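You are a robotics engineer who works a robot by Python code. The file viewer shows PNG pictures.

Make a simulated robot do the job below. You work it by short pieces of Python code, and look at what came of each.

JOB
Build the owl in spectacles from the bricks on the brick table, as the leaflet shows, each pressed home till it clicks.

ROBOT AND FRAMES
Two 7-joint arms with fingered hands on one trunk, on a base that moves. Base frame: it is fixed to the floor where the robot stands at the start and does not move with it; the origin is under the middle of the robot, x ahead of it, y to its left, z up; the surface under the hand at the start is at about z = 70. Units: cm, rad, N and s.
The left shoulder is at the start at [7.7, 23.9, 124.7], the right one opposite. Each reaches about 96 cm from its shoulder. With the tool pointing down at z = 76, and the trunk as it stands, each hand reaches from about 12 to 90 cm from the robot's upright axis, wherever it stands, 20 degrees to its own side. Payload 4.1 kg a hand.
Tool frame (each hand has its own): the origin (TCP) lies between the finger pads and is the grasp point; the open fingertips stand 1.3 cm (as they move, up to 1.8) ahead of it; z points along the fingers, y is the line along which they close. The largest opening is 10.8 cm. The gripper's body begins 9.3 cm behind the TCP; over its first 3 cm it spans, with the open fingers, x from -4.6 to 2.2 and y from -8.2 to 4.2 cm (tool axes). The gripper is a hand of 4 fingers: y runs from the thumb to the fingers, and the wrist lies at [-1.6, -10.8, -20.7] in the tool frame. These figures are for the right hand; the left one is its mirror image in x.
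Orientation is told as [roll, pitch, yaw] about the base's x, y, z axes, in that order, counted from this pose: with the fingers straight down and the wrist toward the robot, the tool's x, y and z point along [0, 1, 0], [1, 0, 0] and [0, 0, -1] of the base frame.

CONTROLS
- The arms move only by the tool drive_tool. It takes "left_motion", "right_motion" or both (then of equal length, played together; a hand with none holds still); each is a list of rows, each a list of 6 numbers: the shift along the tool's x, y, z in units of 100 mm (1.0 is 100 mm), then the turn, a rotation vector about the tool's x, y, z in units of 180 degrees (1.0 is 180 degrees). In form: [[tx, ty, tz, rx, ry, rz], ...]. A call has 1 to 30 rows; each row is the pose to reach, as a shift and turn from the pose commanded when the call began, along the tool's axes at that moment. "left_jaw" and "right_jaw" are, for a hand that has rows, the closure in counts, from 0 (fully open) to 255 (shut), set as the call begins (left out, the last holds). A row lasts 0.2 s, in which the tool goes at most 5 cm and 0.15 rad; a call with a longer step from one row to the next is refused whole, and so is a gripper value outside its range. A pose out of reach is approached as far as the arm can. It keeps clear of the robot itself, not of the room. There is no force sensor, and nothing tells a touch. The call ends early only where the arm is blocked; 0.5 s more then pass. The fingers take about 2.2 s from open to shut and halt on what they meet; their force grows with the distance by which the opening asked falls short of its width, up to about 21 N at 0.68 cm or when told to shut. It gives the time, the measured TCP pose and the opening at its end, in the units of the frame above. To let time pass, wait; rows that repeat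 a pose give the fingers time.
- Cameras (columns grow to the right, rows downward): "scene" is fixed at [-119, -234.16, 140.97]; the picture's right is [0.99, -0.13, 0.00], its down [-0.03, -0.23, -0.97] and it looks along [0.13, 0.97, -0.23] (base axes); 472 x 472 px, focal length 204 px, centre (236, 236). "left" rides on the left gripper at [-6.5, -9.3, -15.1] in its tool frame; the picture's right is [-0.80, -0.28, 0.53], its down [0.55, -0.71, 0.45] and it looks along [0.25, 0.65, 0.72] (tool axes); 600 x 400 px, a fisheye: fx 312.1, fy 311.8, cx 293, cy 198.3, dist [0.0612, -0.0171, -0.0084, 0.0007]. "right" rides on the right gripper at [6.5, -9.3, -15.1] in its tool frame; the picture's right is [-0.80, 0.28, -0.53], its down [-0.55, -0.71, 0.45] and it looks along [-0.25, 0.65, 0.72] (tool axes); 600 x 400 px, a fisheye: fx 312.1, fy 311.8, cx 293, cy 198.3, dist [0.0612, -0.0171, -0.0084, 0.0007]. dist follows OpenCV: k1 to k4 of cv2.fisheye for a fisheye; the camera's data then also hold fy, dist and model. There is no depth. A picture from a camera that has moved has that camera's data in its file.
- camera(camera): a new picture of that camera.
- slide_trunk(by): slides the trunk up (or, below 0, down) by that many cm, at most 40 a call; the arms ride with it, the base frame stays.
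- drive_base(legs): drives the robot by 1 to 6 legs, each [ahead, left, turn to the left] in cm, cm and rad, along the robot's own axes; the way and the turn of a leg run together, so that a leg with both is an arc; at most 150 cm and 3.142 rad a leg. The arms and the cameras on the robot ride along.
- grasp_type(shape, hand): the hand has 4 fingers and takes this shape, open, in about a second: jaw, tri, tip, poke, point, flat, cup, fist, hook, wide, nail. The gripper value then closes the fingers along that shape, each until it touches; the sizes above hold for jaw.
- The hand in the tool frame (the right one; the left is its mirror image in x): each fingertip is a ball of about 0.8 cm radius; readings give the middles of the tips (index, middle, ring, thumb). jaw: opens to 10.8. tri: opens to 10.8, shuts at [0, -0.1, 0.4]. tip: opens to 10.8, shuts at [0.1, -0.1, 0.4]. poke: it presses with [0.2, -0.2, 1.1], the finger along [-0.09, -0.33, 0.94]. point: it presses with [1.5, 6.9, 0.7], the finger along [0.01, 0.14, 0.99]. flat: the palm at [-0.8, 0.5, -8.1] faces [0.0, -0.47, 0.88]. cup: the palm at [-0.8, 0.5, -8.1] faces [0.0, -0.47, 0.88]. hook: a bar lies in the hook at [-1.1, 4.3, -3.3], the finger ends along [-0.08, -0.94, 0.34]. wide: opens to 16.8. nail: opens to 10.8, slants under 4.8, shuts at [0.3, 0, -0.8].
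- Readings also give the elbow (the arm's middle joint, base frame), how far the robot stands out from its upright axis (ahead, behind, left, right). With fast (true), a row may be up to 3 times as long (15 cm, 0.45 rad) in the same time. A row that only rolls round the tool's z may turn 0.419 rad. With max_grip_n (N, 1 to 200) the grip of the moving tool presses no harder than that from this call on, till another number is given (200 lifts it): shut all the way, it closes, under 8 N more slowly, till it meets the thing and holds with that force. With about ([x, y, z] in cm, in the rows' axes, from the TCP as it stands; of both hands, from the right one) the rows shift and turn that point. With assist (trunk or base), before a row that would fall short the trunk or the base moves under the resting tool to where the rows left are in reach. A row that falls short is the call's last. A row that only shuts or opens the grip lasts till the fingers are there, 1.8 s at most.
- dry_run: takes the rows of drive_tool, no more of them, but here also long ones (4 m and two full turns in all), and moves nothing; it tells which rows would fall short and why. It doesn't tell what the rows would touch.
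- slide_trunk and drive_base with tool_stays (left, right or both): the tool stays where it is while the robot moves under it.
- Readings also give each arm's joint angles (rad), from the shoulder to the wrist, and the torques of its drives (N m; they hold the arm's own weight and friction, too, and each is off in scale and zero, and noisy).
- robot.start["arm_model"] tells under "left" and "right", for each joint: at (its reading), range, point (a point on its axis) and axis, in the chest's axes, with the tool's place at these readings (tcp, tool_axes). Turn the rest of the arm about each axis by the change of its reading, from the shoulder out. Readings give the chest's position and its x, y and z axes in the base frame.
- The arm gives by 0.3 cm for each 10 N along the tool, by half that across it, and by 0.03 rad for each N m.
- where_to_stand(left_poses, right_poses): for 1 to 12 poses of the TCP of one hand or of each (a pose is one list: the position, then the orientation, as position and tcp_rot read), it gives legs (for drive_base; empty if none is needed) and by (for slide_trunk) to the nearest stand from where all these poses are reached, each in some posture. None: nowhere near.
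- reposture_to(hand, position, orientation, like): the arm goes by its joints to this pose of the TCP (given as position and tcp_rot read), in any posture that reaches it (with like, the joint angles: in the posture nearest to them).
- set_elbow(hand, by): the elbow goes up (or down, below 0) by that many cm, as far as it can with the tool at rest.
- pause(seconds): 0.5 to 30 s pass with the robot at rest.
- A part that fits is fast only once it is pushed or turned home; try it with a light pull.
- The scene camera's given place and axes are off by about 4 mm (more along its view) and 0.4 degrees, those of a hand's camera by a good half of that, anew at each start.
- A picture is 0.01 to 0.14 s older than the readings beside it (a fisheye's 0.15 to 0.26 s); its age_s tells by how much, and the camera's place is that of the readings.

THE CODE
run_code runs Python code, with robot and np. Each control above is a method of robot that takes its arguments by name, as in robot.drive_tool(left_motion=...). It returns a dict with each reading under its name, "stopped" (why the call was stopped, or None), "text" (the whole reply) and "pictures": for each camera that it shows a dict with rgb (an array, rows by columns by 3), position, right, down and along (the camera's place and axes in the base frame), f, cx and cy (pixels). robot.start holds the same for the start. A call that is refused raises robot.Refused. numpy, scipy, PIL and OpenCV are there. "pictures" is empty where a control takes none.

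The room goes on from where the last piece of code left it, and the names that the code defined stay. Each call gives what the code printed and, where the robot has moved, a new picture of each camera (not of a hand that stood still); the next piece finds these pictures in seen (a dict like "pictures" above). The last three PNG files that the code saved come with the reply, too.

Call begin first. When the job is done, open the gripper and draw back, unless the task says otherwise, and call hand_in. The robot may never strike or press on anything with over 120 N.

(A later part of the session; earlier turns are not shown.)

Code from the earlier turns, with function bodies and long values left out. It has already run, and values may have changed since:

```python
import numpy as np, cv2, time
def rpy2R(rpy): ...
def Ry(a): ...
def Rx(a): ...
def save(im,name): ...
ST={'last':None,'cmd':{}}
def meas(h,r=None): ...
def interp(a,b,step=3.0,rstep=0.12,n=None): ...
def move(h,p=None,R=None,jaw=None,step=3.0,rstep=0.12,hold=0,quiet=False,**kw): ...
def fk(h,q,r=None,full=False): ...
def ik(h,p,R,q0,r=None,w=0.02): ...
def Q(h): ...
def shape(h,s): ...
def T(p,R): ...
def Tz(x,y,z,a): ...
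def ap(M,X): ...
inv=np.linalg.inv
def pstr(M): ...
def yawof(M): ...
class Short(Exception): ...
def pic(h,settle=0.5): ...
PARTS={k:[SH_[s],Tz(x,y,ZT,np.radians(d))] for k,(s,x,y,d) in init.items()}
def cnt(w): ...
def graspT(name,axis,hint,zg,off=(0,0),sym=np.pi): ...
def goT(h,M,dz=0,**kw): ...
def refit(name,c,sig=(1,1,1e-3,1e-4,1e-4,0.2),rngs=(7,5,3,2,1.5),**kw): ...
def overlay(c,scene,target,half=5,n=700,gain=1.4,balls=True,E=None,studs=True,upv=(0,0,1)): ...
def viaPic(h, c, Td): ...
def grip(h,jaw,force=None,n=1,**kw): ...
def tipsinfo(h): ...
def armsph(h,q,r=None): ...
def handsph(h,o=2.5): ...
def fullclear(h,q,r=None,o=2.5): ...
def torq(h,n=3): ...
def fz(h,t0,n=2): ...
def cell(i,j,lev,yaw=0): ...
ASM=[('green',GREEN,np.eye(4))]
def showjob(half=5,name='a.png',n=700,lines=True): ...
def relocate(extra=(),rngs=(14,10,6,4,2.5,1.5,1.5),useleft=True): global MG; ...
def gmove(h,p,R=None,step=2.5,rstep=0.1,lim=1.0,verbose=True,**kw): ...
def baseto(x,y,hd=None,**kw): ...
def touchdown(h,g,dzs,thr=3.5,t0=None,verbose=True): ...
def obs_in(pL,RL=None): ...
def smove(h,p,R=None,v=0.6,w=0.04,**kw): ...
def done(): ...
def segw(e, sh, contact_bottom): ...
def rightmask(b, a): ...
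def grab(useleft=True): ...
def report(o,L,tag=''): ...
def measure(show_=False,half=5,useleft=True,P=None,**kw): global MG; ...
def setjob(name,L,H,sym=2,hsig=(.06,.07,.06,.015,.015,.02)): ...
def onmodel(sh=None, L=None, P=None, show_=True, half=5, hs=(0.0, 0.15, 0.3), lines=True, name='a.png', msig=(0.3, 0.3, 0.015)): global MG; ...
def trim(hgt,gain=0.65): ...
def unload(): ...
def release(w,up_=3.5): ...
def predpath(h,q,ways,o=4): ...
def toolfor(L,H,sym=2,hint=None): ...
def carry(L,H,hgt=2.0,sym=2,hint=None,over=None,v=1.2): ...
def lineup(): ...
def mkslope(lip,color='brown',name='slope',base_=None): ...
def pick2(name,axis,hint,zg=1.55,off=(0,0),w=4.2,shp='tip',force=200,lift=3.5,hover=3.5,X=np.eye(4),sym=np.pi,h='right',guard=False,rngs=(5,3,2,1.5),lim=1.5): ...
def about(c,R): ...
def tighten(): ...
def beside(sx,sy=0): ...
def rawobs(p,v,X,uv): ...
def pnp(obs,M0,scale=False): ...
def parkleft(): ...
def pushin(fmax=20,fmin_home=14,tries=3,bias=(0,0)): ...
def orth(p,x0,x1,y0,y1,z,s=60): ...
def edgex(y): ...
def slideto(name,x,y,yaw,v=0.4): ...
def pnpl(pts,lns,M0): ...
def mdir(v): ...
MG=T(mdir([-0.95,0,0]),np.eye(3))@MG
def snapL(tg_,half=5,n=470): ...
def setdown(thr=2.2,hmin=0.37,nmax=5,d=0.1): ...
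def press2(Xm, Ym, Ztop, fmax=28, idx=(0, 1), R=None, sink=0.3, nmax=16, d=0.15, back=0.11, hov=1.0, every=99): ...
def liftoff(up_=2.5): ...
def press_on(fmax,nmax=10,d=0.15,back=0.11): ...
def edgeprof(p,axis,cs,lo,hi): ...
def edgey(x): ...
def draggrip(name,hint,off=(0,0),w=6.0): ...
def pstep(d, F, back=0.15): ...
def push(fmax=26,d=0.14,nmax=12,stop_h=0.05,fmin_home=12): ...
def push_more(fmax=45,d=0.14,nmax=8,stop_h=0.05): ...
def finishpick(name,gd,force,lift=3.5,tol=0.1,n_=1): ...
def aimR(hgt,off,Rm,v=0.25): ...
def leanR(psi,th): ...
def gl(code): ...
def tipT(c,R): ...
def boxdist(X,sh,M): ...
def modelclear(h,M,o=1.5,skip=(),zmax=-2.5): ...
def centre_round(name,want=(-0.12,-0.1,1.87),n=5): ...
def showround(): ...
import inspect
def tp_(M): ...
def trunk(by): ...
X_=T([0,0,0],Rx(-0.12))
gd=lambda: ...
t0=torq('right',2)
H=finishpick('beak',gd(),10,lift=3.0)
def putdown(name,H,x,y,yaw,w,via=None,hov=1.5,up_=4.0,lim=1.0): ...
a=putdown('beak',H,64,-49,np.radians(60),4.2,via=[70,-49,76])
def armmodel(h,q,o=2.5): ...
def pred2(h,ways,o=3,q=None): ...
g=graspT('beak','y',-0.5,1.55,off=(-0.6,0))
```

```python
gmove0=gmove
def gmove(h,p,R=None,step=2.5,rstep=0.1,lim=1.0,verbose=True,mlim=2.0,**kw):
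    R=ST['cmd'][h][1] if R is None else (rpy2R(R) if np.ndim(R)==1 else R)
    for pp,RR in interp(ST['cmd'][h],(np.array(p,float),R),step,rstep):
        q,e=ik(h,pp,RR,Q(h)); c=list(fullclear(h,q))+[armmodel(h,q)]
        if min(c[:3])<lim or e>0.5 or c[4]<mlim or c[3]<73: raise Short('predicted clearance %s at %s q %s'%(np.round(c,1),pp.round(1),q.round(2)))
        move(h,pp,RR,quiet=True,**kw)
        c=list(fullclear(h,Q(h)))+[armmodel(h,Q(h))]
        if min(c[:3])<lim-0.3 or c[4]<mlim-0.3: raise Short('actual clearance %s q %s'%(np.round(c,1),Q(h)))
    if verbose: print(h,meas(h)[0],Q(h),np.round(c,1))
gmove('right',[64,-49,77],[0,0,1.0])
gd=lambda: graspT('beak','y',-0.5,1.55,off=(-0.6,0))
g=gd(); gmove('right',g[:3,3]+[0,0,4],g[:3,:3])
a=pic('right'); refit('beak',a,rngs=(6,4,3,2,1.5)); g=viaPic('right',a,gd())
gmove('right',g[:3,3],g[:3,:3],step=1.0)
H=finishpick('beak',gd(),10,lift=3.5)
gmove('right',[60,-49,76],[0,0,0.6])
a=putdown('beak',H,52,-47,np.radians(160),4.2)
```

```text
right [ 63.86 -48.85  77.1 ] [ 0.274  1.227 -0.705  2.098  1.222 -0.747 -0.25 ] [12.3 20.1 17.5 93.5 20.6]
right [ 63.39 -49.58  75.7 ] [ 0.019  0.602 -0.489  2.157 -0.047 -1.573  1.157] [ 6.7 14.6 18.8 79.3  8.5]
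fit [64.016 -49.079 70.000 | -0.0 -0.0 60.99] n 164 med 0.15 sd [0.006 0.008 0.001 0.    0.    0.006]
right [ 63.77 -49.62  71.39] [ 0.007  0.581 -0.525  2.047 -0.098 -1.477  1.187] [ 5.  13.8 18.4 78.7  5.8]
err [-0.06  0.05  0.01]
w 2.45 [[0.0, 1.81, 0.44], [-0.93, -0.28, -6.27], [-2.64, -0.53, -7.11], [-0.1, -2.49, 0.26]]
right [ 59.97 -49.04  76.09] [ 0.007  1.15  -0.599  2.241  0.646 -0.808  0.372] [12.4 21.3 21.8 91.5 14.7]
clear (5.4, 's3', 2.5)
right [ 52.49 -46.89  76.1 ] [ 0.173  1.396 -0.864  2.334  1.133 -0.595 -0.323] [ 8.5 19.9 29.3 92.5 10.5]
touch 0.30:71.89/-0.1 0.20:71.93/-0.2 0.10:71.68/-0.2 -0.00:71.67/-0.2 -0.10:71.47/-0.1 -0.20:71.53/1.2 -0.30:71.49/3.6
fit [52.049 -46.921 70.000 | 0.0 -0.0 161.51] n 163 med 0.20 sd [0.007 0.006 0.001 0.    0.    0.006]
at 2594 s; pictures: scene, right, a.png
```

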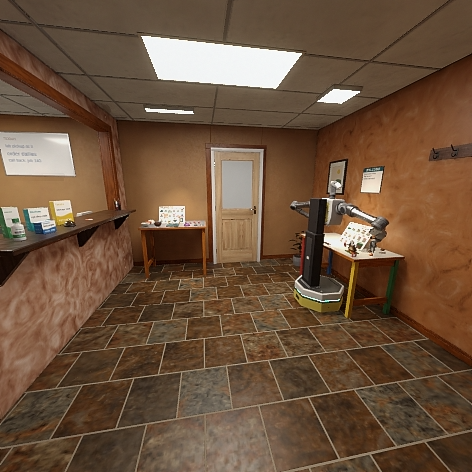

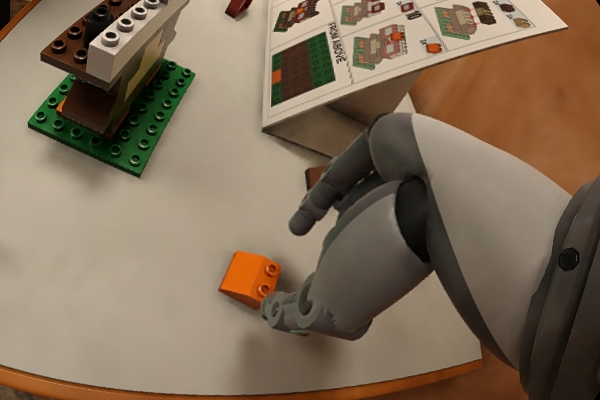

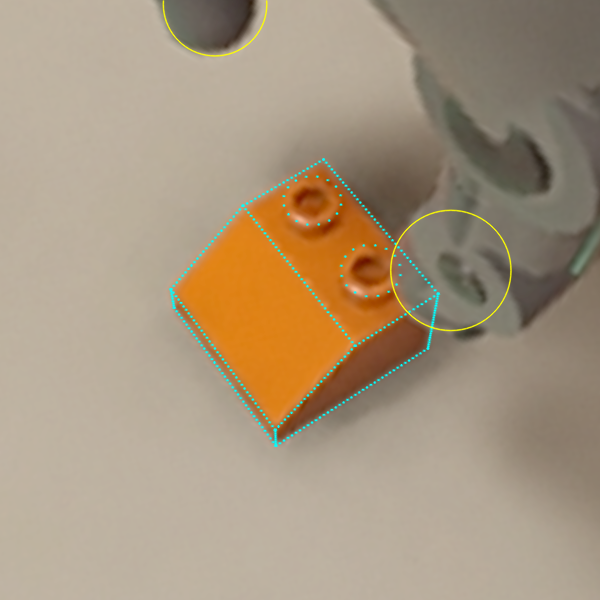

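```python
for th,ph in ((-0.15,0),(-0.15,-0.1),(0,-0.1)):
    g=graspT('s4','y',1.5,1.55,off=(-0.6,0))@T([0,0,0],Ry(th)@Rx(ph)); print('s4',th,ph,g[:3,2].round(2),modelclear('right',g,o=3,skip=('s4',)))
    pred2('right',[([72,-47,80],g[:3,:3]),([77,-40,77],g[:3,:3]),(g[:3,3]+[0,0,4],g[:3,:3]),(g[:3,3],g[:3,:3])])
for th,ph in ((0.15,0),(0.15,-0.1),(0.3,-0.12)):
    g=graspT('s3','y',1.5,1.55,off=(-0.6,0))@T([0,0,0],Ry(th)@Rx(ph)); print('s3',th,ph,g[:3,2].round(2),modelclear('right',g,o=3,skip=('s3',)))
    pred2('right',[([60,-43,77],g[:3,:3]),(g[:3,3]+[0,0,3.5],g[:3,:3]),(g[:3,3],g[:3,:3])])
```

```text
s4 -0.15 0 [ 0.15 -0.   -0.99] (7.3, 'wB', 2.5)
[ 72 -47  80] [ 0.64  1.15 -0.84  1.82  1.69 -0.94 -1.03] 0.0 leaf,stand,wall,minz,model [ 7.9 17.1 11.2 92.1 13.3]
[ 77 -40  77] [ 0.75  0.93 -0.92  1.65  1.58 -0.94 -0.97] 0.0 leaf,stand,wall,minz,model [10.7 13.3  6.  93.  27.5]
[ 79.6 -32.5  75.5] [ 0.82  0.77 -0.98  1.55  1.48 -0.92 -0.88] 0.0 leaf,stand,wall,minz,model [ 5.1  9.8  3.3 91.6 23. ]
[ 79.6 -32.5  71.5] [ 0.79  0.72 -1.    1.47  1.48 -0.88 -0.96] 0.0 leaf,stand,wall,minz,model [ 5.   8.   3.3 87.6 20.8]
s4 -0.15 -0.1 [ 0.15  0.1  -0.98] (7.0, 'wB', 2.5)
[ 72 -47  80] [ 0.6   1.13 -0.77  1.76  1.82 -0.95 -1.17] 0.0 leaf,stand,wall,minz,model [ 8.  17.2 11.2 92.  13.3]
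[ 77 -40  77] [ 0.71  0.93 -0.86  1.6   1.71 -0.94 -1.11] 0.0 leaf,stand,wall,minz,model [11.9 13.6  6.1 91.7 27. ]
[ 79.6 -32.5  75.5] [ 0.79  0.77 -0.93  1.52  1.61 -0.9  -1.02] 0.0 leaf,stand,wall,minz,model [ 7.  10.   3.3 90.3 22.6]
[ 79.6 -32.5  71.5] [ 0.76  0.72 -0.94  1.42  1.61 -0.88 -1.1 ] 0.0 leaf,stand,wall,minz,model [ 7.   8.3  3.3 86.3 20.3]
s4 0 -0.1 [ 0.   0.1 -1. ] (7.3, 'wB', 2.5)
[ 72 -47  80] [ 0.66  1.08 -0.78  1.64  1.89 -1.1  -1.13] 0.0 leaf,stand,wall,minz,model [ 8.  17.3  9.7 91.9 13.3]
[ 77 -40  77] [ 0.77  0.87 -0.85  1.47  1.8  -1.09 -1.1 ] 0.0 leaf,stand,wall,minz,model [12.6 13.9  4.5 91.6 25.8]
[ 79.6 -32.5  75.5] [ 0.84  0.72 -0.91  1.37  1.72 -1.04 -1.04] 0.0 leaf,stand,wall,minz,model [ 9.7 10.1  1.7 90.2 21.9]
[ 79.6 -32.5  71.5] [ 0.82  0.66 -0.92  1.27  1.72 -1.03 -1.12] 0.0 leaf,stand,wall,minz,model [ 9.5  8.7  1.8 86.2 19.6]
s3 0.15 0 [-0.15 -0.01 -0.99] (4.7, 'wB', 2.5)
[ 60 -43  77] [ 0.59  1.13 -0.9   1.96  1.76 -1.1  -0.92] 0.0 leaf,stand,wall,minz,model [ 4.3 13.9 16.9 91.8 12. ]
[ 59.9 -36.6  75. ] [ 0.62  1.01 -0.97  1.98  1.62 -1.06 -0.78] 0.0 leaf,stand,wall,minz,model [-0.3  8.1 16.7 90.5 14.5]
[ 59.9 -36.6  71.5] [ 0.59  0.96 -1.    1.91  1.6  -1.04 -0.83] 0.0 leaf,stand,wall,minz,model [ 0.5  8.2 16.7 86.9 13.8]
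s3 0.15 -0.1 [-0.16  0.08 -0.98] (4.6, 'wB', 2.5)
[ 60 -43  77] [ 0.54  1.13 -0.84  1.91  1.87 -1.09 -1.03] 0.0 leaf,stand,wall,minz,model [ 4.5 14.1 17.  91.1 12. ]
[ 59.9 -36.6  75. ] [ 0.57  1.01 -0.91  1.94  1.73 -1.04 -0.89] 0.0 leaf,stand,wall,minz,model [ 0.1  8.7 16.8 89.2 14.6]
[ 59.9 -36.6  71.5] [ 0.55  0.97 -0.94  1.87  1.71 -1.02 -0.95] 0.0 leaf,stand,wall,minz,model [ 0.8  8.9 16.8 85.7 14. ]
s3 0.3 -0.12 [-0.3   0.09 -0.95] (4.0, 'wB', 2.3)
[ 60 -43  77] [ 0.59  1.07 -0.84  1.79  1.96 -1.23 -1.01] 0.0 leaf,stand,wall,minz,model [ 4.7 14.  14.4 89.9 11.7]
[ 59.9 -36.6  75. ] [ 0.61  0.96 -0.91  1.82  1.86 -1.15 -0.89] 0.0 leaf,stand,wall,minz,model [ 1.   8.5 14.2 88.  14.6]
[ 59.9 -36.6  71.5] [ 0.59  0.92 -0.93  1.74  1.83 -1.14 -0.95] 0.0 leaf,stand,wall,minz,model [ 1.7  8.9 14.2 84.5 14.1]
at 2594 s; pictures: none, as the robot has not moved
```

```python
X_=T([0,0,0],Ry(-0.15)@Rx(-0.1))
gd=lambda: graspT('s4','y',1.5,1.6,off=(-0.6,0))@X_
g=gd()
gmove('right',[56,-48,79]); gmove('right',[72,-47,80],g[:3,:3]); gmove('right',[77,-40,77]); gmove('right',g[:3,3]+[0,0,3.8])
a=pic('right'); refit('s4',a,rngs=(6,4,3,2,1.5))
save(overlay(a,[tuple(PARTS['s4'])],PARTS['s4'][1][:3,3]+[0,0,1],4,600,gain=1.8),'a.png')
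```

```text
right [ 55.95 -48.    79.1 ] [ 0.29   1.436 -0.846  2.3    1.328 -0.628 -0.396] [ 9.5 19.5 25.7 95.5 15.3]
right [ 71.96 -46.93  80.07] [ 0.606  1.147 -0.787  1.785  1.822 -0.934 -1.148] [12.  18.6 11.4 94.9 28.8]
right [ 77.12 -40.    77.15] [ 0.721  0.942 -0.88   1.63   1.707 -0.92  -1.084] [12.  13.8  6.2 92.1 27.6]
right [ 79.4  -32.49  75.31] [ 0.796  0.787 -0.955  1.545  1.602 -0.881 -0.99 ] [ 6.6 10.   3.6 90.5 23.3]
fit [79.198 -32.339 70.000 | 0.0 -0.0 178.25] n 165 med 0.23 sd [0.008 0.007 0.001 0.    0.    0.006]
at 2607 s; pictures: scene, right, a.png
```

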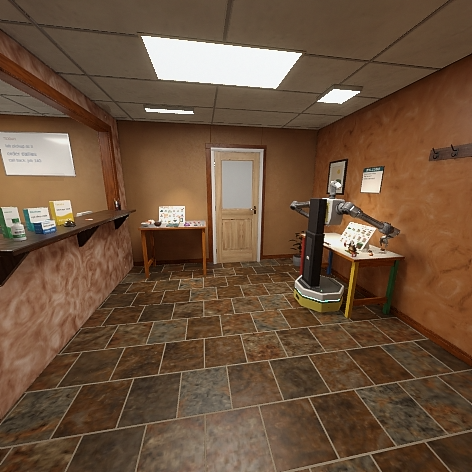

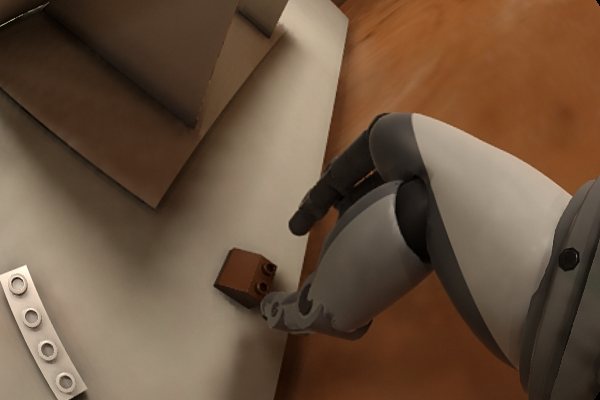

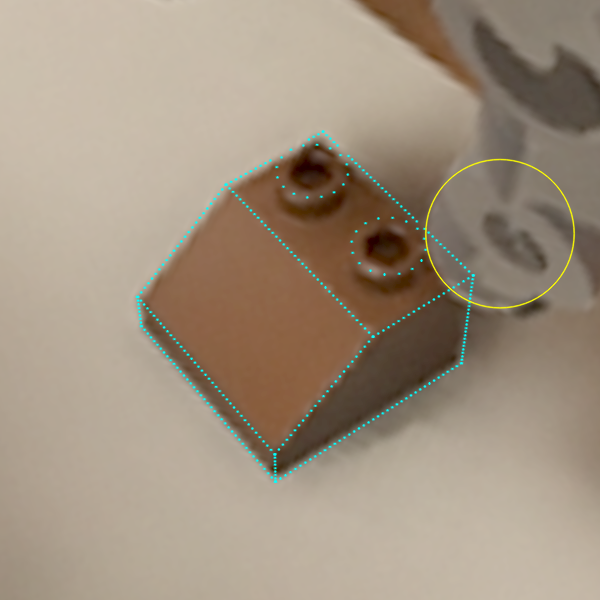

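```python
g=viaPic('right',a,gd()); smove('right',g[:3,3],g[:3,:3],v=0.5)
H=finishpick('s4',gd(),10,lift=4.0)
gmove('right',[76,-42,76.5]); gmove('right',[66,-49,76.5])
M=Tz(62,-49.5,70,np.radians(250))@inv(H)
pred2('right',[(M[:3,3]+[0,0,4],M[:3,:3]),(M[:3,3],M[:3,:3])])
a=putdown('s4',H,62,-49.5,np.radians(250),4.2)
```

```text
err [-0.08  0.   -0.02]
w 2.87 [[0.08, 2.15, 0.37], [-0.88, -0.16, -6.32], [-2.75, -0.48, -7.09], [-0.02, -2.23, 0.28]]
right [ 75.88 -42.09  76.68] [ 0.681  0.977 -0.857  1.642  1.735 -0.923 -1.138] [12.5 15.   7.5 91.5 28.5]
right [ 65.85 -49.11  76.57] [ 0.452  1.229 -0.785  1.895  1.819 -0.829 -1.215] [12.4 19.9 17.6 91.5 22.2]
[ 62.3 -48.9  75.6] [ 0.73  0.99 -0.94  1.61  1.89 -1.7  -2.17] 0.0 leaf,stand,wall,minz,model [11.6 19.5  8.9 90.2 16.3]
[ 62.3 -48.9  71.6] [ 0.71  0.93 -0.97  1.53  1.84 -1.67 -2.23] 0.0 leaf,stand,wall,minz,model [12.1 21.2  8.9 86.3 15. ]
clear (4.6, 'beak', 2.7)
right [ 62.19 -48.8   76.58] [ 0.731  1.014 -0.932  1.653  1.909 -1.695 -2.147] [11.7 20.9  9.2 91.5 17. ]
touch 0.30:71.87/0.2 0.20:71.90/0.3 0.10:71.77/-0.0 -0.00:71.61/0.1 -0.10:71.55/0.2 -0.20:71.59/3.2
fit [61.848 -49.447 70.000 | 0.0 0.0 -110.63] n 181 med 0.16 sd [0.008 0.007 0.001 0.    0.    0.006]
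at 2645 s; pictures: scene, right, a.png
```

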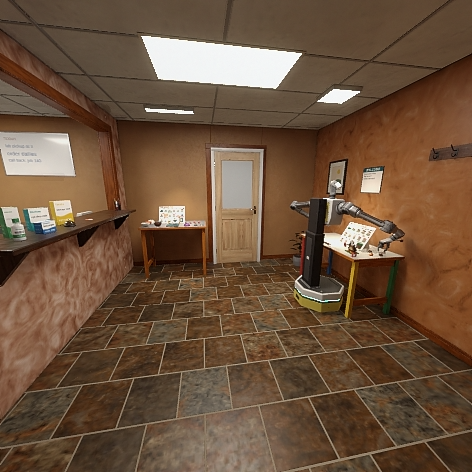

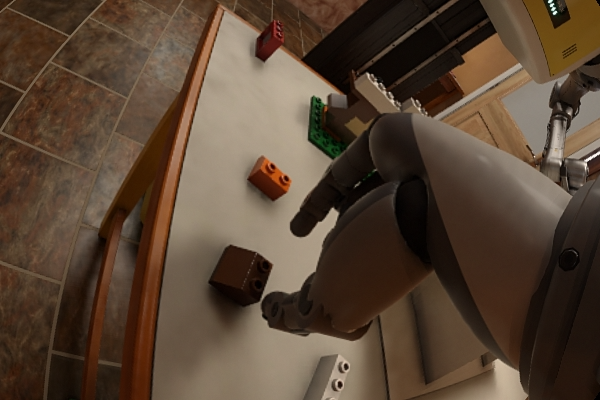

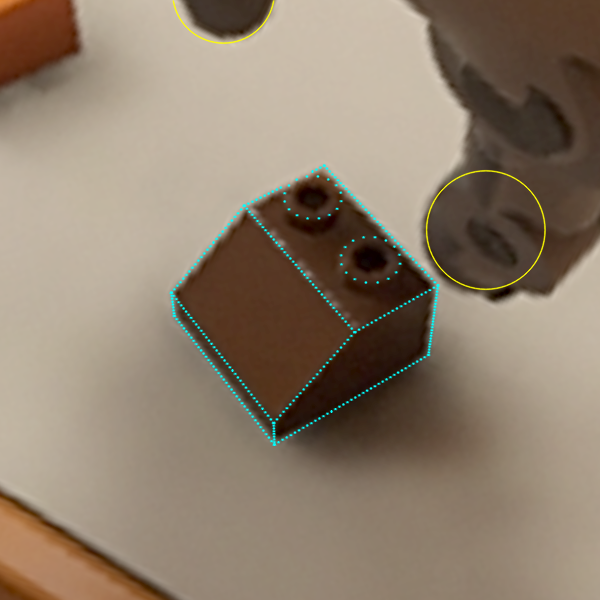

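```python
gmove('right',[62,-47,78],[0,0,1.67])
for th,ph in ((0.3,-0.15),(0.45,-0.15),(0.6,-0.15)):
    g=graspT('s3','y',1.5,1.6,off=(-0.6,0))@T([0,0,0],Ry(th)@Rx(ph)); print('s3',th,ph,g[:3,2].round(2),modelclear('right',g,o=3,skip=('s3',)))
    pred2('right',[([62,-43,77],g[:3,:3]),(g[:3,3]+[1,-1,3.0],g[:3,:3]),(g[:3,3]+[0,0,2.2],g[:3,:3]),(g[:3,3],g[:3,:3])])
a=pic('right'); refit('s3',a,rngs=(7,5,3,2,1.5))
save(overlay(a,[tuple(PARTS['s3'])],PARTS['s3'][1][:3,3]+[0,0,1],4,600,gain=1.8),'a.png')
```

```text
right [ 61.86 -47.12  78.15] [ 0.538  1.234 -0.852  1.998  1.759 -1.005 -1.052] [ 8.6 17.7 18.5 94.2 18.5]
s3 0.3 -0.15 [-0.31  0.12 -0.94] (3.9, 'wB', 2.2)
[ 62 -43  77] [ 0.63  1.05 -0.86  1.71  2.01 -1.24 -1.06] 0.0 leaf,stand,wall,minz,model [ 5.7 13.7 12.5 89.5 18.1]
[ 60.9 -37.6  74.6] [ 0.63  0.97 -0.92  1.76  1.92 -1.15 -0.97] 0.0 leaf,stand,wall,minz,model [ 2.5  9.1 12.8 87.1 15.7]
[ 59.9 -36.6  73.8] [ 0.61  0.96 -0.93  1.79  1.89 -1.12 -0.95] 0.0 leaf,stand,wall,minz,model [ 1.6  8.9 14.3 86.3 14.4]
[ 59.9 -36.6  71.6] [ 0.6   0.93 -0.95  1.74  1.88 -1.11 -0.98] 0.0 leaf,stand,wall,minz,model [ 2.6  9.2 14.3 84.1 14.2]
s3 0.45 -0.15 [-0.44  0.11 -0.89] (3.1, 'wB', 2.1)
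[ 62 -43  77] [ 0.68  0.99 -0.89  1.58  2.08 -1.36 -1.01] 0.0 leaf,stand,wall,minz,model [ 6.  13.6 10.  88.2 18.1]
[ 60.9 -37.6  74.6] [ 0.68  0.91 -0.94  1.63  2.   -1.27 -0.94] 0.0 leaf,stand,wall,minz,model [ 3.2  9.  10.3 85.8 15.7]
[ 59.9 -36.6  73.8] [ 0.66  0.91 -0.95  1.66  1.98 -1.24 -0.92] 0.0 leaf,stand,wall,minz,model [ 2.6  8.7 11.9 85.  14.4]
[ 59.9 -36.6  71.6] [ 0.65  0.87 -0.96  1.61  1.97 -1.23 -0.96] 0.0 leaf,stand,wall,minz,model [ 3.6  9.1 11.9 82.8 14.2]
s3 0.6 -0.15 [-0.57  0.09 -0.82] (2.2, 'wB', 1.9)
[ 62 -43  77] [ 0.73  0.93 -0.92  1.45  2.13 -1.48 -0.97] 0.0 leaf,stand,wall,minz,model [ 6.3 13.5  7.8 86.5 18.1]
[ 60.9 -37.6  74.6] [ 0.72  0.85 -0.95  1.49  2.08 -1.39 -0.91] 0.0 leaf,stand,wall,minz,model [ 3.8  8.8  8.1 84.1 15.7]
[ 59.9 -36.6  73.8] [ 0.7   0.85 -0.97  1.52  2.06 -1.36 -0.89] 0.0 leaf,stand,wall,minz,model [ 3.2  8.5  9.6 83.3 14.5]
[ 59.9 -36.6  71.6] [ 0.69  0.81 -0.98  1.47  2.04 -1.36 -0.93] 0.0 leaf,stand,wall,minz,model [ 4.3  8.9  9.7 81.1 14.2]
fit [59.199 -36.577 70.000 | 0.0 0.0 -174.04] n 171 med 0.15 sd [0.008 0.012 0.001 0.    0.    0.007]
at 2652 s; pictures: scene, right, a.png
```

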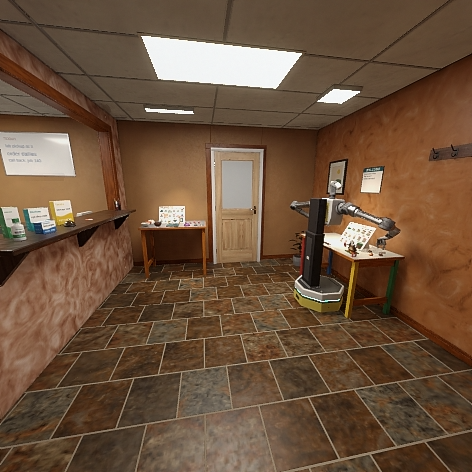

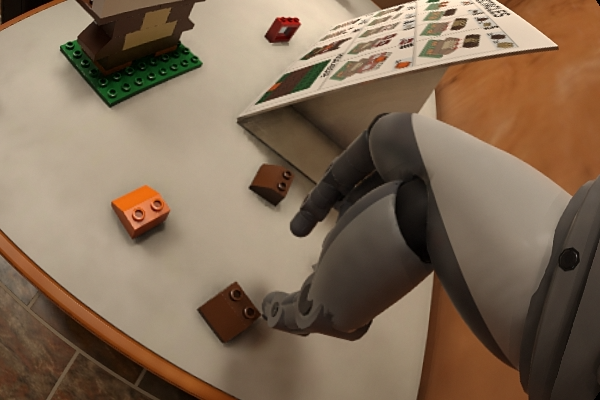

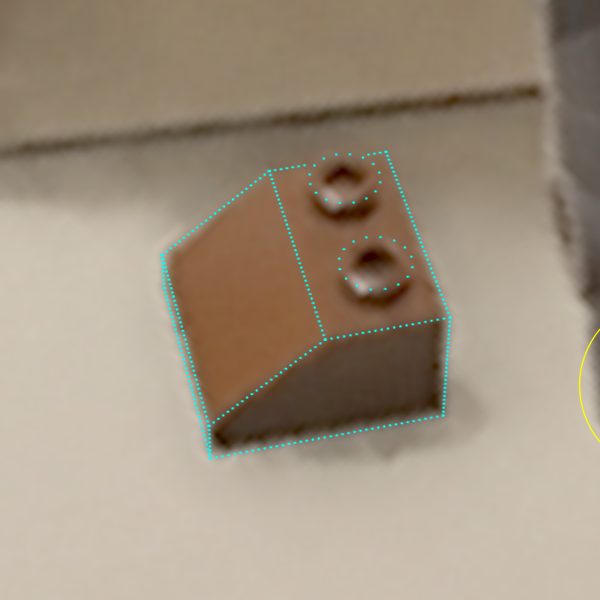

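```python
grip('right',cnt(4.1),n=2)
X_=T([0,0,0],Ry(0.45)@Rx(-0.12))
gd=lambda: graspT('s3','y',1.5,1.6,off=(-0.55,0))@X_
g=gd()
gmove('right',[62,-43,77],g[:3,:3]); gmove('right',g[:3,3]+[1,-1,3.2],step=1.5)
a=pic('right'); refit('s3',a,rngs=(5,3,2,1.5)); g=viaPic('right',a,gd())
gmove('right',g[:3,3]+[0,0,2.4],g[:3,:3],step=1.0); smove('right',g[:3,3],g[:3,:3],v=0.5)
H=finishpick('s3',gd(),10,lift=1.0)
gmove('right',ST['cmd']['right'][0]+[0.5,-4,0],step=1.2)
M=Tz(58.5,-41.2,70,np.radians(140))@inv(H); print(modelclear('right',M,o=3,skip=('s3',)))
pred2('right',[(M[:3,3]+[0,0,1],M[:3,:3]),(M[:3,3],M[:3,:3]),(M[:3,3]+[0,0,4],M[:3,:3])])
g2=T(ap(Tz(58.5,-41.2,70,np.radians(140)),[-0.6,0,1.55]),rpy2R([0,0,np.radians(50)])); pred2('right',[(g2[:3,3]+[0,0,4],g2[:3,:3]),(g2[:3,3],g2[:3,:3])])
```

```text
right [ 62.1  -43.04  77.08] [ 0.693  0.995 -0.901  1.616  2.049 -1.363 -0.984] [ 6.  13.8  9.9 89.  18. ]
right [ 60.73 -37.54  74.7 ] [ 0.686  0.92  -0.953  1.672  1.974 -1.267 -0.902] [ 2.5  9.1 11.2 86.7 15.2]
fit [59.317 -36.405 70.000 | 0.0 0.0 -174.07] n 129 med 0.16 sd [0.007 0.009 0.001 0.    0.    0.006]
right [ 59.79 -36.4   74.08] [ 0.668  0.909 -0.96   1.696  1.955 -1.236 -0.883] [ 1.7  8.3 12.1 85.9 14. ]
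err [-0.03 -0.05 -0.1 ]
w 2.68 [[0.06, 1.67, 0.36], [-0.9, -0.27, -6.3], [-2.69, -0.53, -6.96], [-0.13, -2.76, 0.33]]
right [ 60.24 -40.1   72.13] [ 0.651  0.923 -0.953  1.6    1.984 -1.283 -0.998] [ 4.6 12.1 11.7 83.9 14.8]
(1.6, 'beak', 2.4)
[ 59.1 -41.5  72.7] [ 0.37  1.19 -0.93  1.98  1.69 -0.55 -0.28] 0.0 leaf,stand,wall,minz,model [ 5.1 12.1 12.9 83.8 12.5]
[ 59.1 -41.5  71.7] [ 0.37  1.17 -0.93  1.96  1.69 -0.55 -0.31] 0.0 leaf,stand,wall,minz,model [ 7.9 14.7 20.4 83.6 12.4]
[ 59.1 -41.5  75.7] [ 0.39  1.24 -0.91  2.05  1.69 -0.56 -0.22] 0.0 leaf,stand,wall,minz,model [ 6.6 14.2 20.4 85.6 12.6]
[ 59.  -41.6  75.6] [ 0.16  1.09 -0.76  2.26  0.73 -0.84  0.18] 0.0 leaf,stand,wall,minz,model [ 4.5 12.  13.4 85.1 12.5]
[ 59.  -41.6  71.6] [ 0.14  1.03 -0.8   2.17  0.69 -0.79  0.13] 0.0 leaf,stand,wall,minz,model [ 4.8 13.7 22.2 87.7  9.6]
at 2674 s; pictures: scene, right
```

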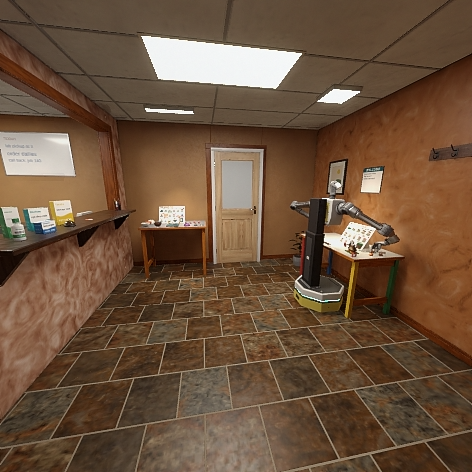

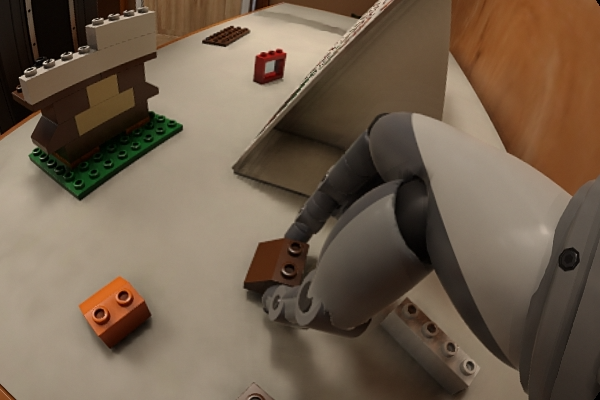

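```python
a=putdown('s3',H,59,-41.3,np.radians(145),4.2)
gmove('right',[66,-45,78],[0,0,1.0])
shape('right','tri'); grip('right',cnt(3.0),force=200,n=2)
g=graspT('wB','y',1.0,1.85); print(modelclear('right',g,skip=('wB',)))
H=pick2('wB','y',1.0,zg=1.85,w=3.0,shp='tri',force=200,guard=True)
print(pstr(H))
```

```text
clear (2.3, 's4', 2.5)
right [ 59.34 -41.49  72.2 ] [ 0.407  1.162 -0.925  1.934  1.785 -0.632 -0.417] [ 7.4 14.7 20.1 84.2 13.1]
touch 0.30:72.11/-0.7 0.20:71.98/-0.3 0.10:71.79/-0.9 -0.00:71.80/-0.3 -0.10:71.68/0.8 -0.20:71.66/0.9 -0.30:71.64/4.2
fit [58.704 -41.008 70.000 | 0.0 -0.0 145.08] n 86 med 0.12 sd [0.009 0.008 0.001 0.    0.    0.006]
right [ 65.94 -45.01  78.16] [ 0.51   1.25  -0.974  2.108  1.141 -0.667 -0.052] [ 9.2 16.2 15.5 94.7 20.6]
(4.8, 's4', 2.8)
right [ 69.69 -42.12  75.38] [ 0.572  1.108 -1.011  1.974  1.122 -0.698 -0.079] [ 9.7 13.8 11.8 92.  20.8]
fit [69.992 -41.991 70.000 | 0.0 -0.0 -32.67] n 145 med 0.18 sd [0.01  0.01  0.001 0.    0.    0.005]
right [ 69.9  -42.1   71.81] [ 0.553  1.049 -1.037  1.89   1.096 -0.667 -0.117] [10.9 13.4 11.4 88.4 19.5]
grasp err [0.03 0.06 0.04]
w 0.78 [[1.09, 1.14, 0.56], [-0.98, 1.35, 0.32], [-2.74, -0.49, -7.0], [0.04, -1.46, 0.27]]
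[0.009 -0.135 1.811 | -179.6 -0.0 -179.70]
at 2709 s; pictures: scene, right, a.png
```

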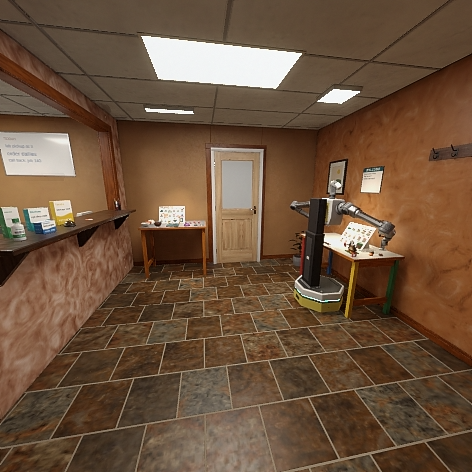

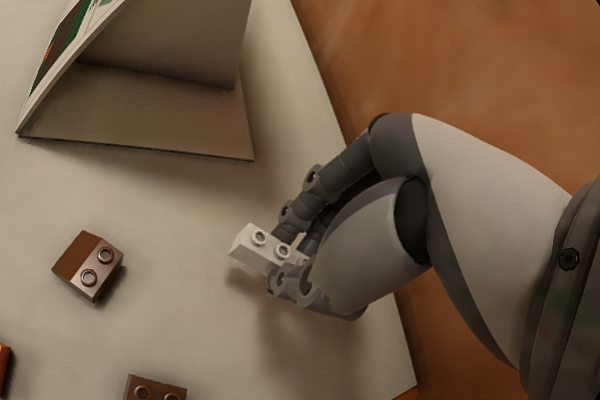

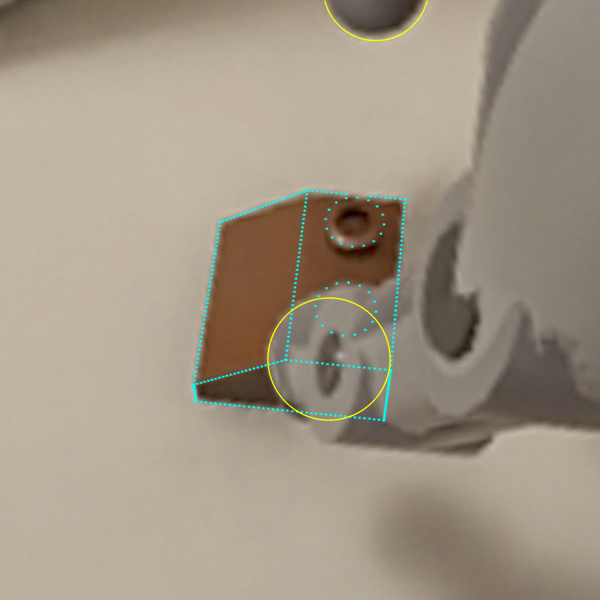

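```python
gmove('right',[64,-49,80],[0,0,0.7])
trunk(10)
baseto(-9.8,-19.1)
move('left',[25,27,90],[0,-0.3,0],quiet=True); print(Q('left'),Q('right'))
YM=yawof(MG)+np.pi/2
L=cell(5.5,3,15); M=toolfor(L,H,2,YM)
gmove('right',[M[0,3],M[1,3]-0.5,88],M[:3,:3])
obs_in([37,M[1,3]+14.5,85.5])
P=relocate()
carry(Tz(0.5,0,0,0)@L,H,hgt=2.9,sym=2,hint=YM,over=4.0)
setjob('wB',L,H,2); measure(True,5)
```

```text
right [ 63.86 -48.98  79.92] [ 0.302  1.323 -0.831  2.21   0.826 -0.682  0.372] [12.6 21.  17.7 95.4 20.2]
trunk None [13.96, -17.55, 129.53] [45.78 28.41 96.75] [45.86 28.28 96.69] [ 63.94 -48.91  89.8 ] [ 64. -49.  90.]
None [-9.37, -19.1, -0.001] [22.68, 26.76, 96.77] [40.52, -50.68, 90.01]
[-0.833  1.121 -0.099  2.222 -0.394 -0.389  1.372] [ 0.305  1.326 -0.834  2.211  0.826 -0.681  0.375]
right [ 39.84 -37.77  88.08] [ 0.267  0.675 -0.873  2.251  0.033 -1.602  1.215] [16.2 21.3 41.4 91.7  6.2]
left [ 36.99 -23.07  85.52] [-0.133  0.218 -0.862  1.665 -1.751 -0.548  1.84 ] [-6.05, 10.79, 91.62] [18.6 21.4 46.6 79. ]
model moved [ 0.06 -0.06 -0.  ] 0.13 [39.397 -34.158 70.000 | 0.0 -0.0 -97.58]
right [ 39.83 -37.89  84.27] [ 0.225  0.66  -0.897  2.168 -0.023 -1.506  1.223]
   off [ 0.44 -0.02  2.93] rot [-0.2 -0.7  2.4] | dH [-0.01 -0.02  0.03] [ 0.3 -0.7 -2.6] | dG [-0.05  0.01] -0.1 | zmax 1.6 n 186
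at 2738 s; pictures: scene, right, left, a.png
```

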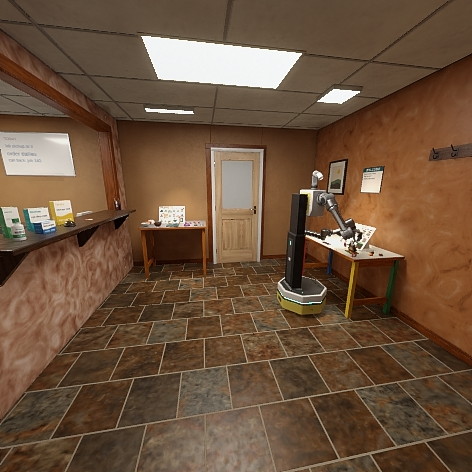

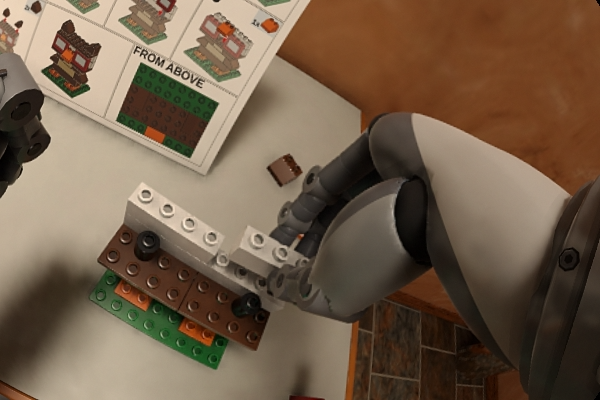

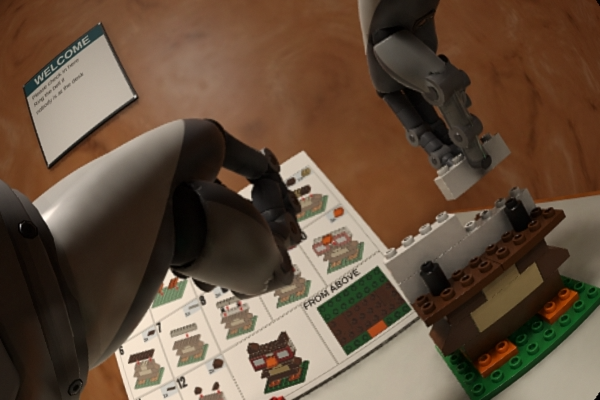

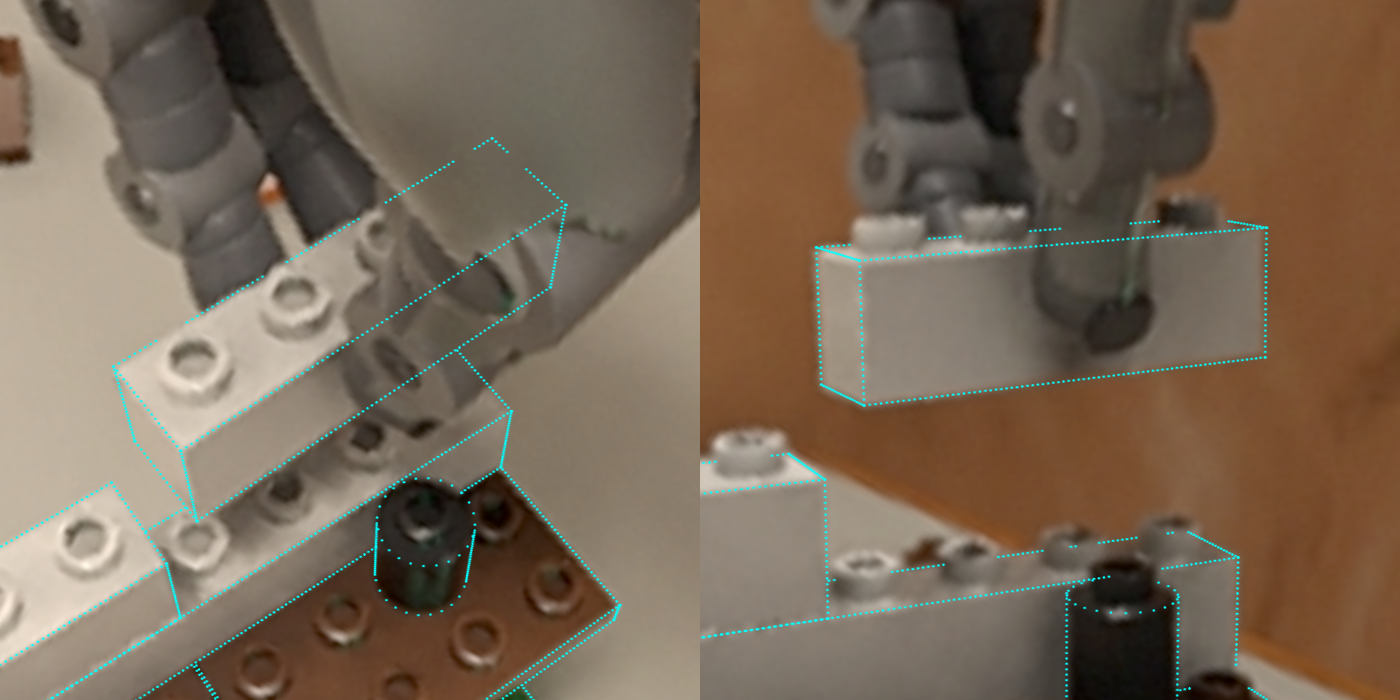

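```python
tighten(); beside(1); pushin(fmax=22,fmin_home=18,bias=(0.03,0)); showjob(5)
```

```text
off [ 0.43 -0.08  1.55] rot [-0.2 -0.7 -0.4] | dH [-0.05  0.04 -0.01] [ 0.2 -0.6  0.9] | dG [ 0.   -0.03] -0.0 | zmax 0.9 n 168
   off [0.21 0.04 0.67] rot [-0.4  0.4  0.7] | dH [-0.03  0.02 -0.01] [ 0.2 -0.5  0.3] | dG [-0.03  0.02] -0.0 | zmax 2.2 n 202
   off [ 0.02 -0.08  0.69] rot [ 0.1  0.  -0.2] | dH [-0.03  0.04  0.01] [ 0.2 -0.5  0.2] | dG [ 0.   -0.02] -0.0 | zmax 0.7 n 172
F [ 0.  -0.2  0. ]   off [-0.04 -0.08  0.55] rot [ 0.1  0.5 -0.2] | dH [-0.02  0.04  0.01] [0.1 0.1 0.2] | dG [-0.05  0.03] -0.0 | zmax 0.6 n 190
F [-0.4  0.5  3.3]   off [ 0.02 -0.08  0.49] rot [ 0.1  0.2 -0.1] | dH [-0.02  0.05 -0.01] [ 0.2 -0.3  0.1] | dG [ 0.05 -0.03] 0.0 | zmax 0.9 n 191
F [-1.2 -1.2  5.8]   off [ 0.02 -0.08  0.46] rot [0.3 0.6 0.3] | dH [-0.01  0.03 -0.02] [ 0.2  0.1 -0.3] | dG [0.   0.02] -0.0 | zmax 2.2 n 203
F [-1.8 -0.3  7.1]   off [0.01 0.02 0.35] rot [-0.7  0.   0.1] | dH [-0.06  0.05  0.01] [ 1.  -0.5 -0. ] | dG [-0.02 -0.  ] -0.0 | zmax 1.0 n 197
F [-1.9  0.3  8.7]   off [0.03 0.03 0.32] rot [-1.1 -0.   0.2] | dH [0.01 0.01 0.01] [ 0.5 -0.1 -0.2] | dG [0. 0.] 0.0 | zmax 1.1 n 204
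F [-3.6 -0.  12.2]   off [0.03 0.04 0.3 ] rot [-1.4 -0.2  0.3] | dH [-0.01 -0.01 -0.02] [ 0.3 -0.2 -0.1] | dG [-0.02  0.01] 0.0 | zmax 1.3 n 208
F [-4.5 -0.  14.1]   off [ 0.03  0.13 -0.02] rot [-2.1 -0.4 -0.2] | dH [-0.04  0.06  0.18] [ 0.6 -0.1  0.5] | dG [0.01 0.03] -0.0 | zmax 1.6 n 147
F [-4.4 -0.2 13. ]   off [ 0.08  0.14 -0.19] rot [-2.6 -0.4 -0. ] | dH [-0.02  0.02  0.02] [ 0.5 -0.  -0.2] | dG [ 0.   -0.02] -0.0 | zmax 1.8 n 107
F [-6.1 -0.4 17.5]   off [ 0.09  0.16 -0.29] rot [-2.6 -0.2  0. ] | dH [-0.03  0.02  0.05] [ 0.1  0.1 -0. ] | dG [ 0.01 -0.  ] 0.0 | zmax 1.6 n 94
F [-4.2 -0.3 17.6]   off [ 0.09  0.14 -0.28] rot [-2.3 -0.2  0.1] | dH [ 0.01  0.01 -0.01] [-0.2  0.  -0. ] | dG [-0.01 -0.01] 0.0 | zmax 1.6 n 101
F [-8.2 -0.3 23.6]   off [ 0.09  0.14 -0.28] rot [-1.6 -0.3  0.2] | dH [-0.02 -0.01 -0.05] [-0.7 -0.  -0. ] | dG [0.   0.03] 0.0 | zmax 1.0 n 95
at 2770 s; pictures: scene, right, a.png
```

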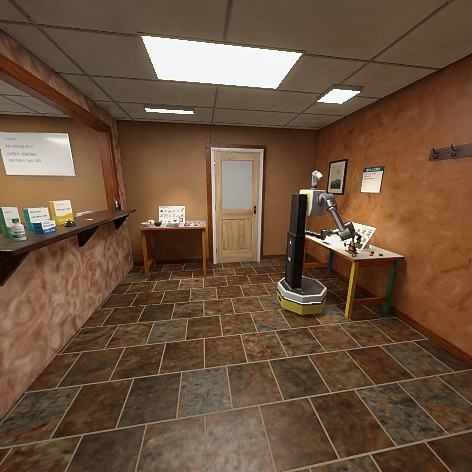

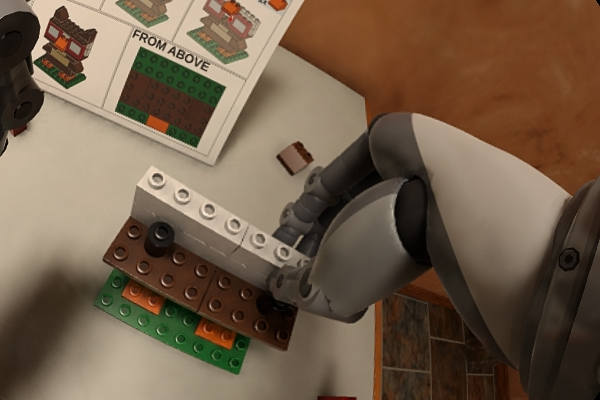

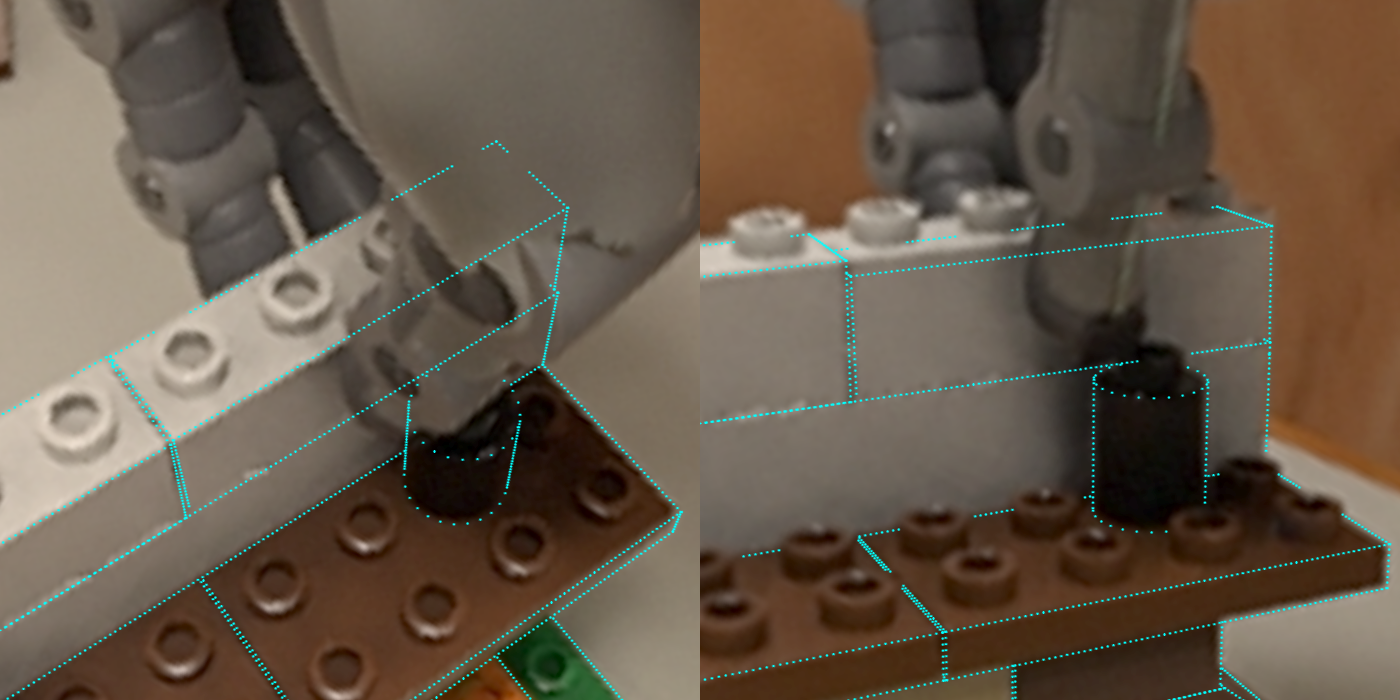

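```python
release(3.0,up_=3.5)
onmodel(half=6,lines=False)
```

```text
unloaded [-0.2 -0.6  0. ]
  seat off [0.01 0.   0.01] rot [0.  0.1 0.1] | dH [ 0.01  0.   -0.14] [0.  0.1 0.1] | dG [ 0.03 -0.05] -0.8 | zmax 1.3 n 225
   corner heights [0.02 0.02 0.01 0.01] [1561, 1562, 1555]
at 2778 s; pictures: scene, right, a.png
```

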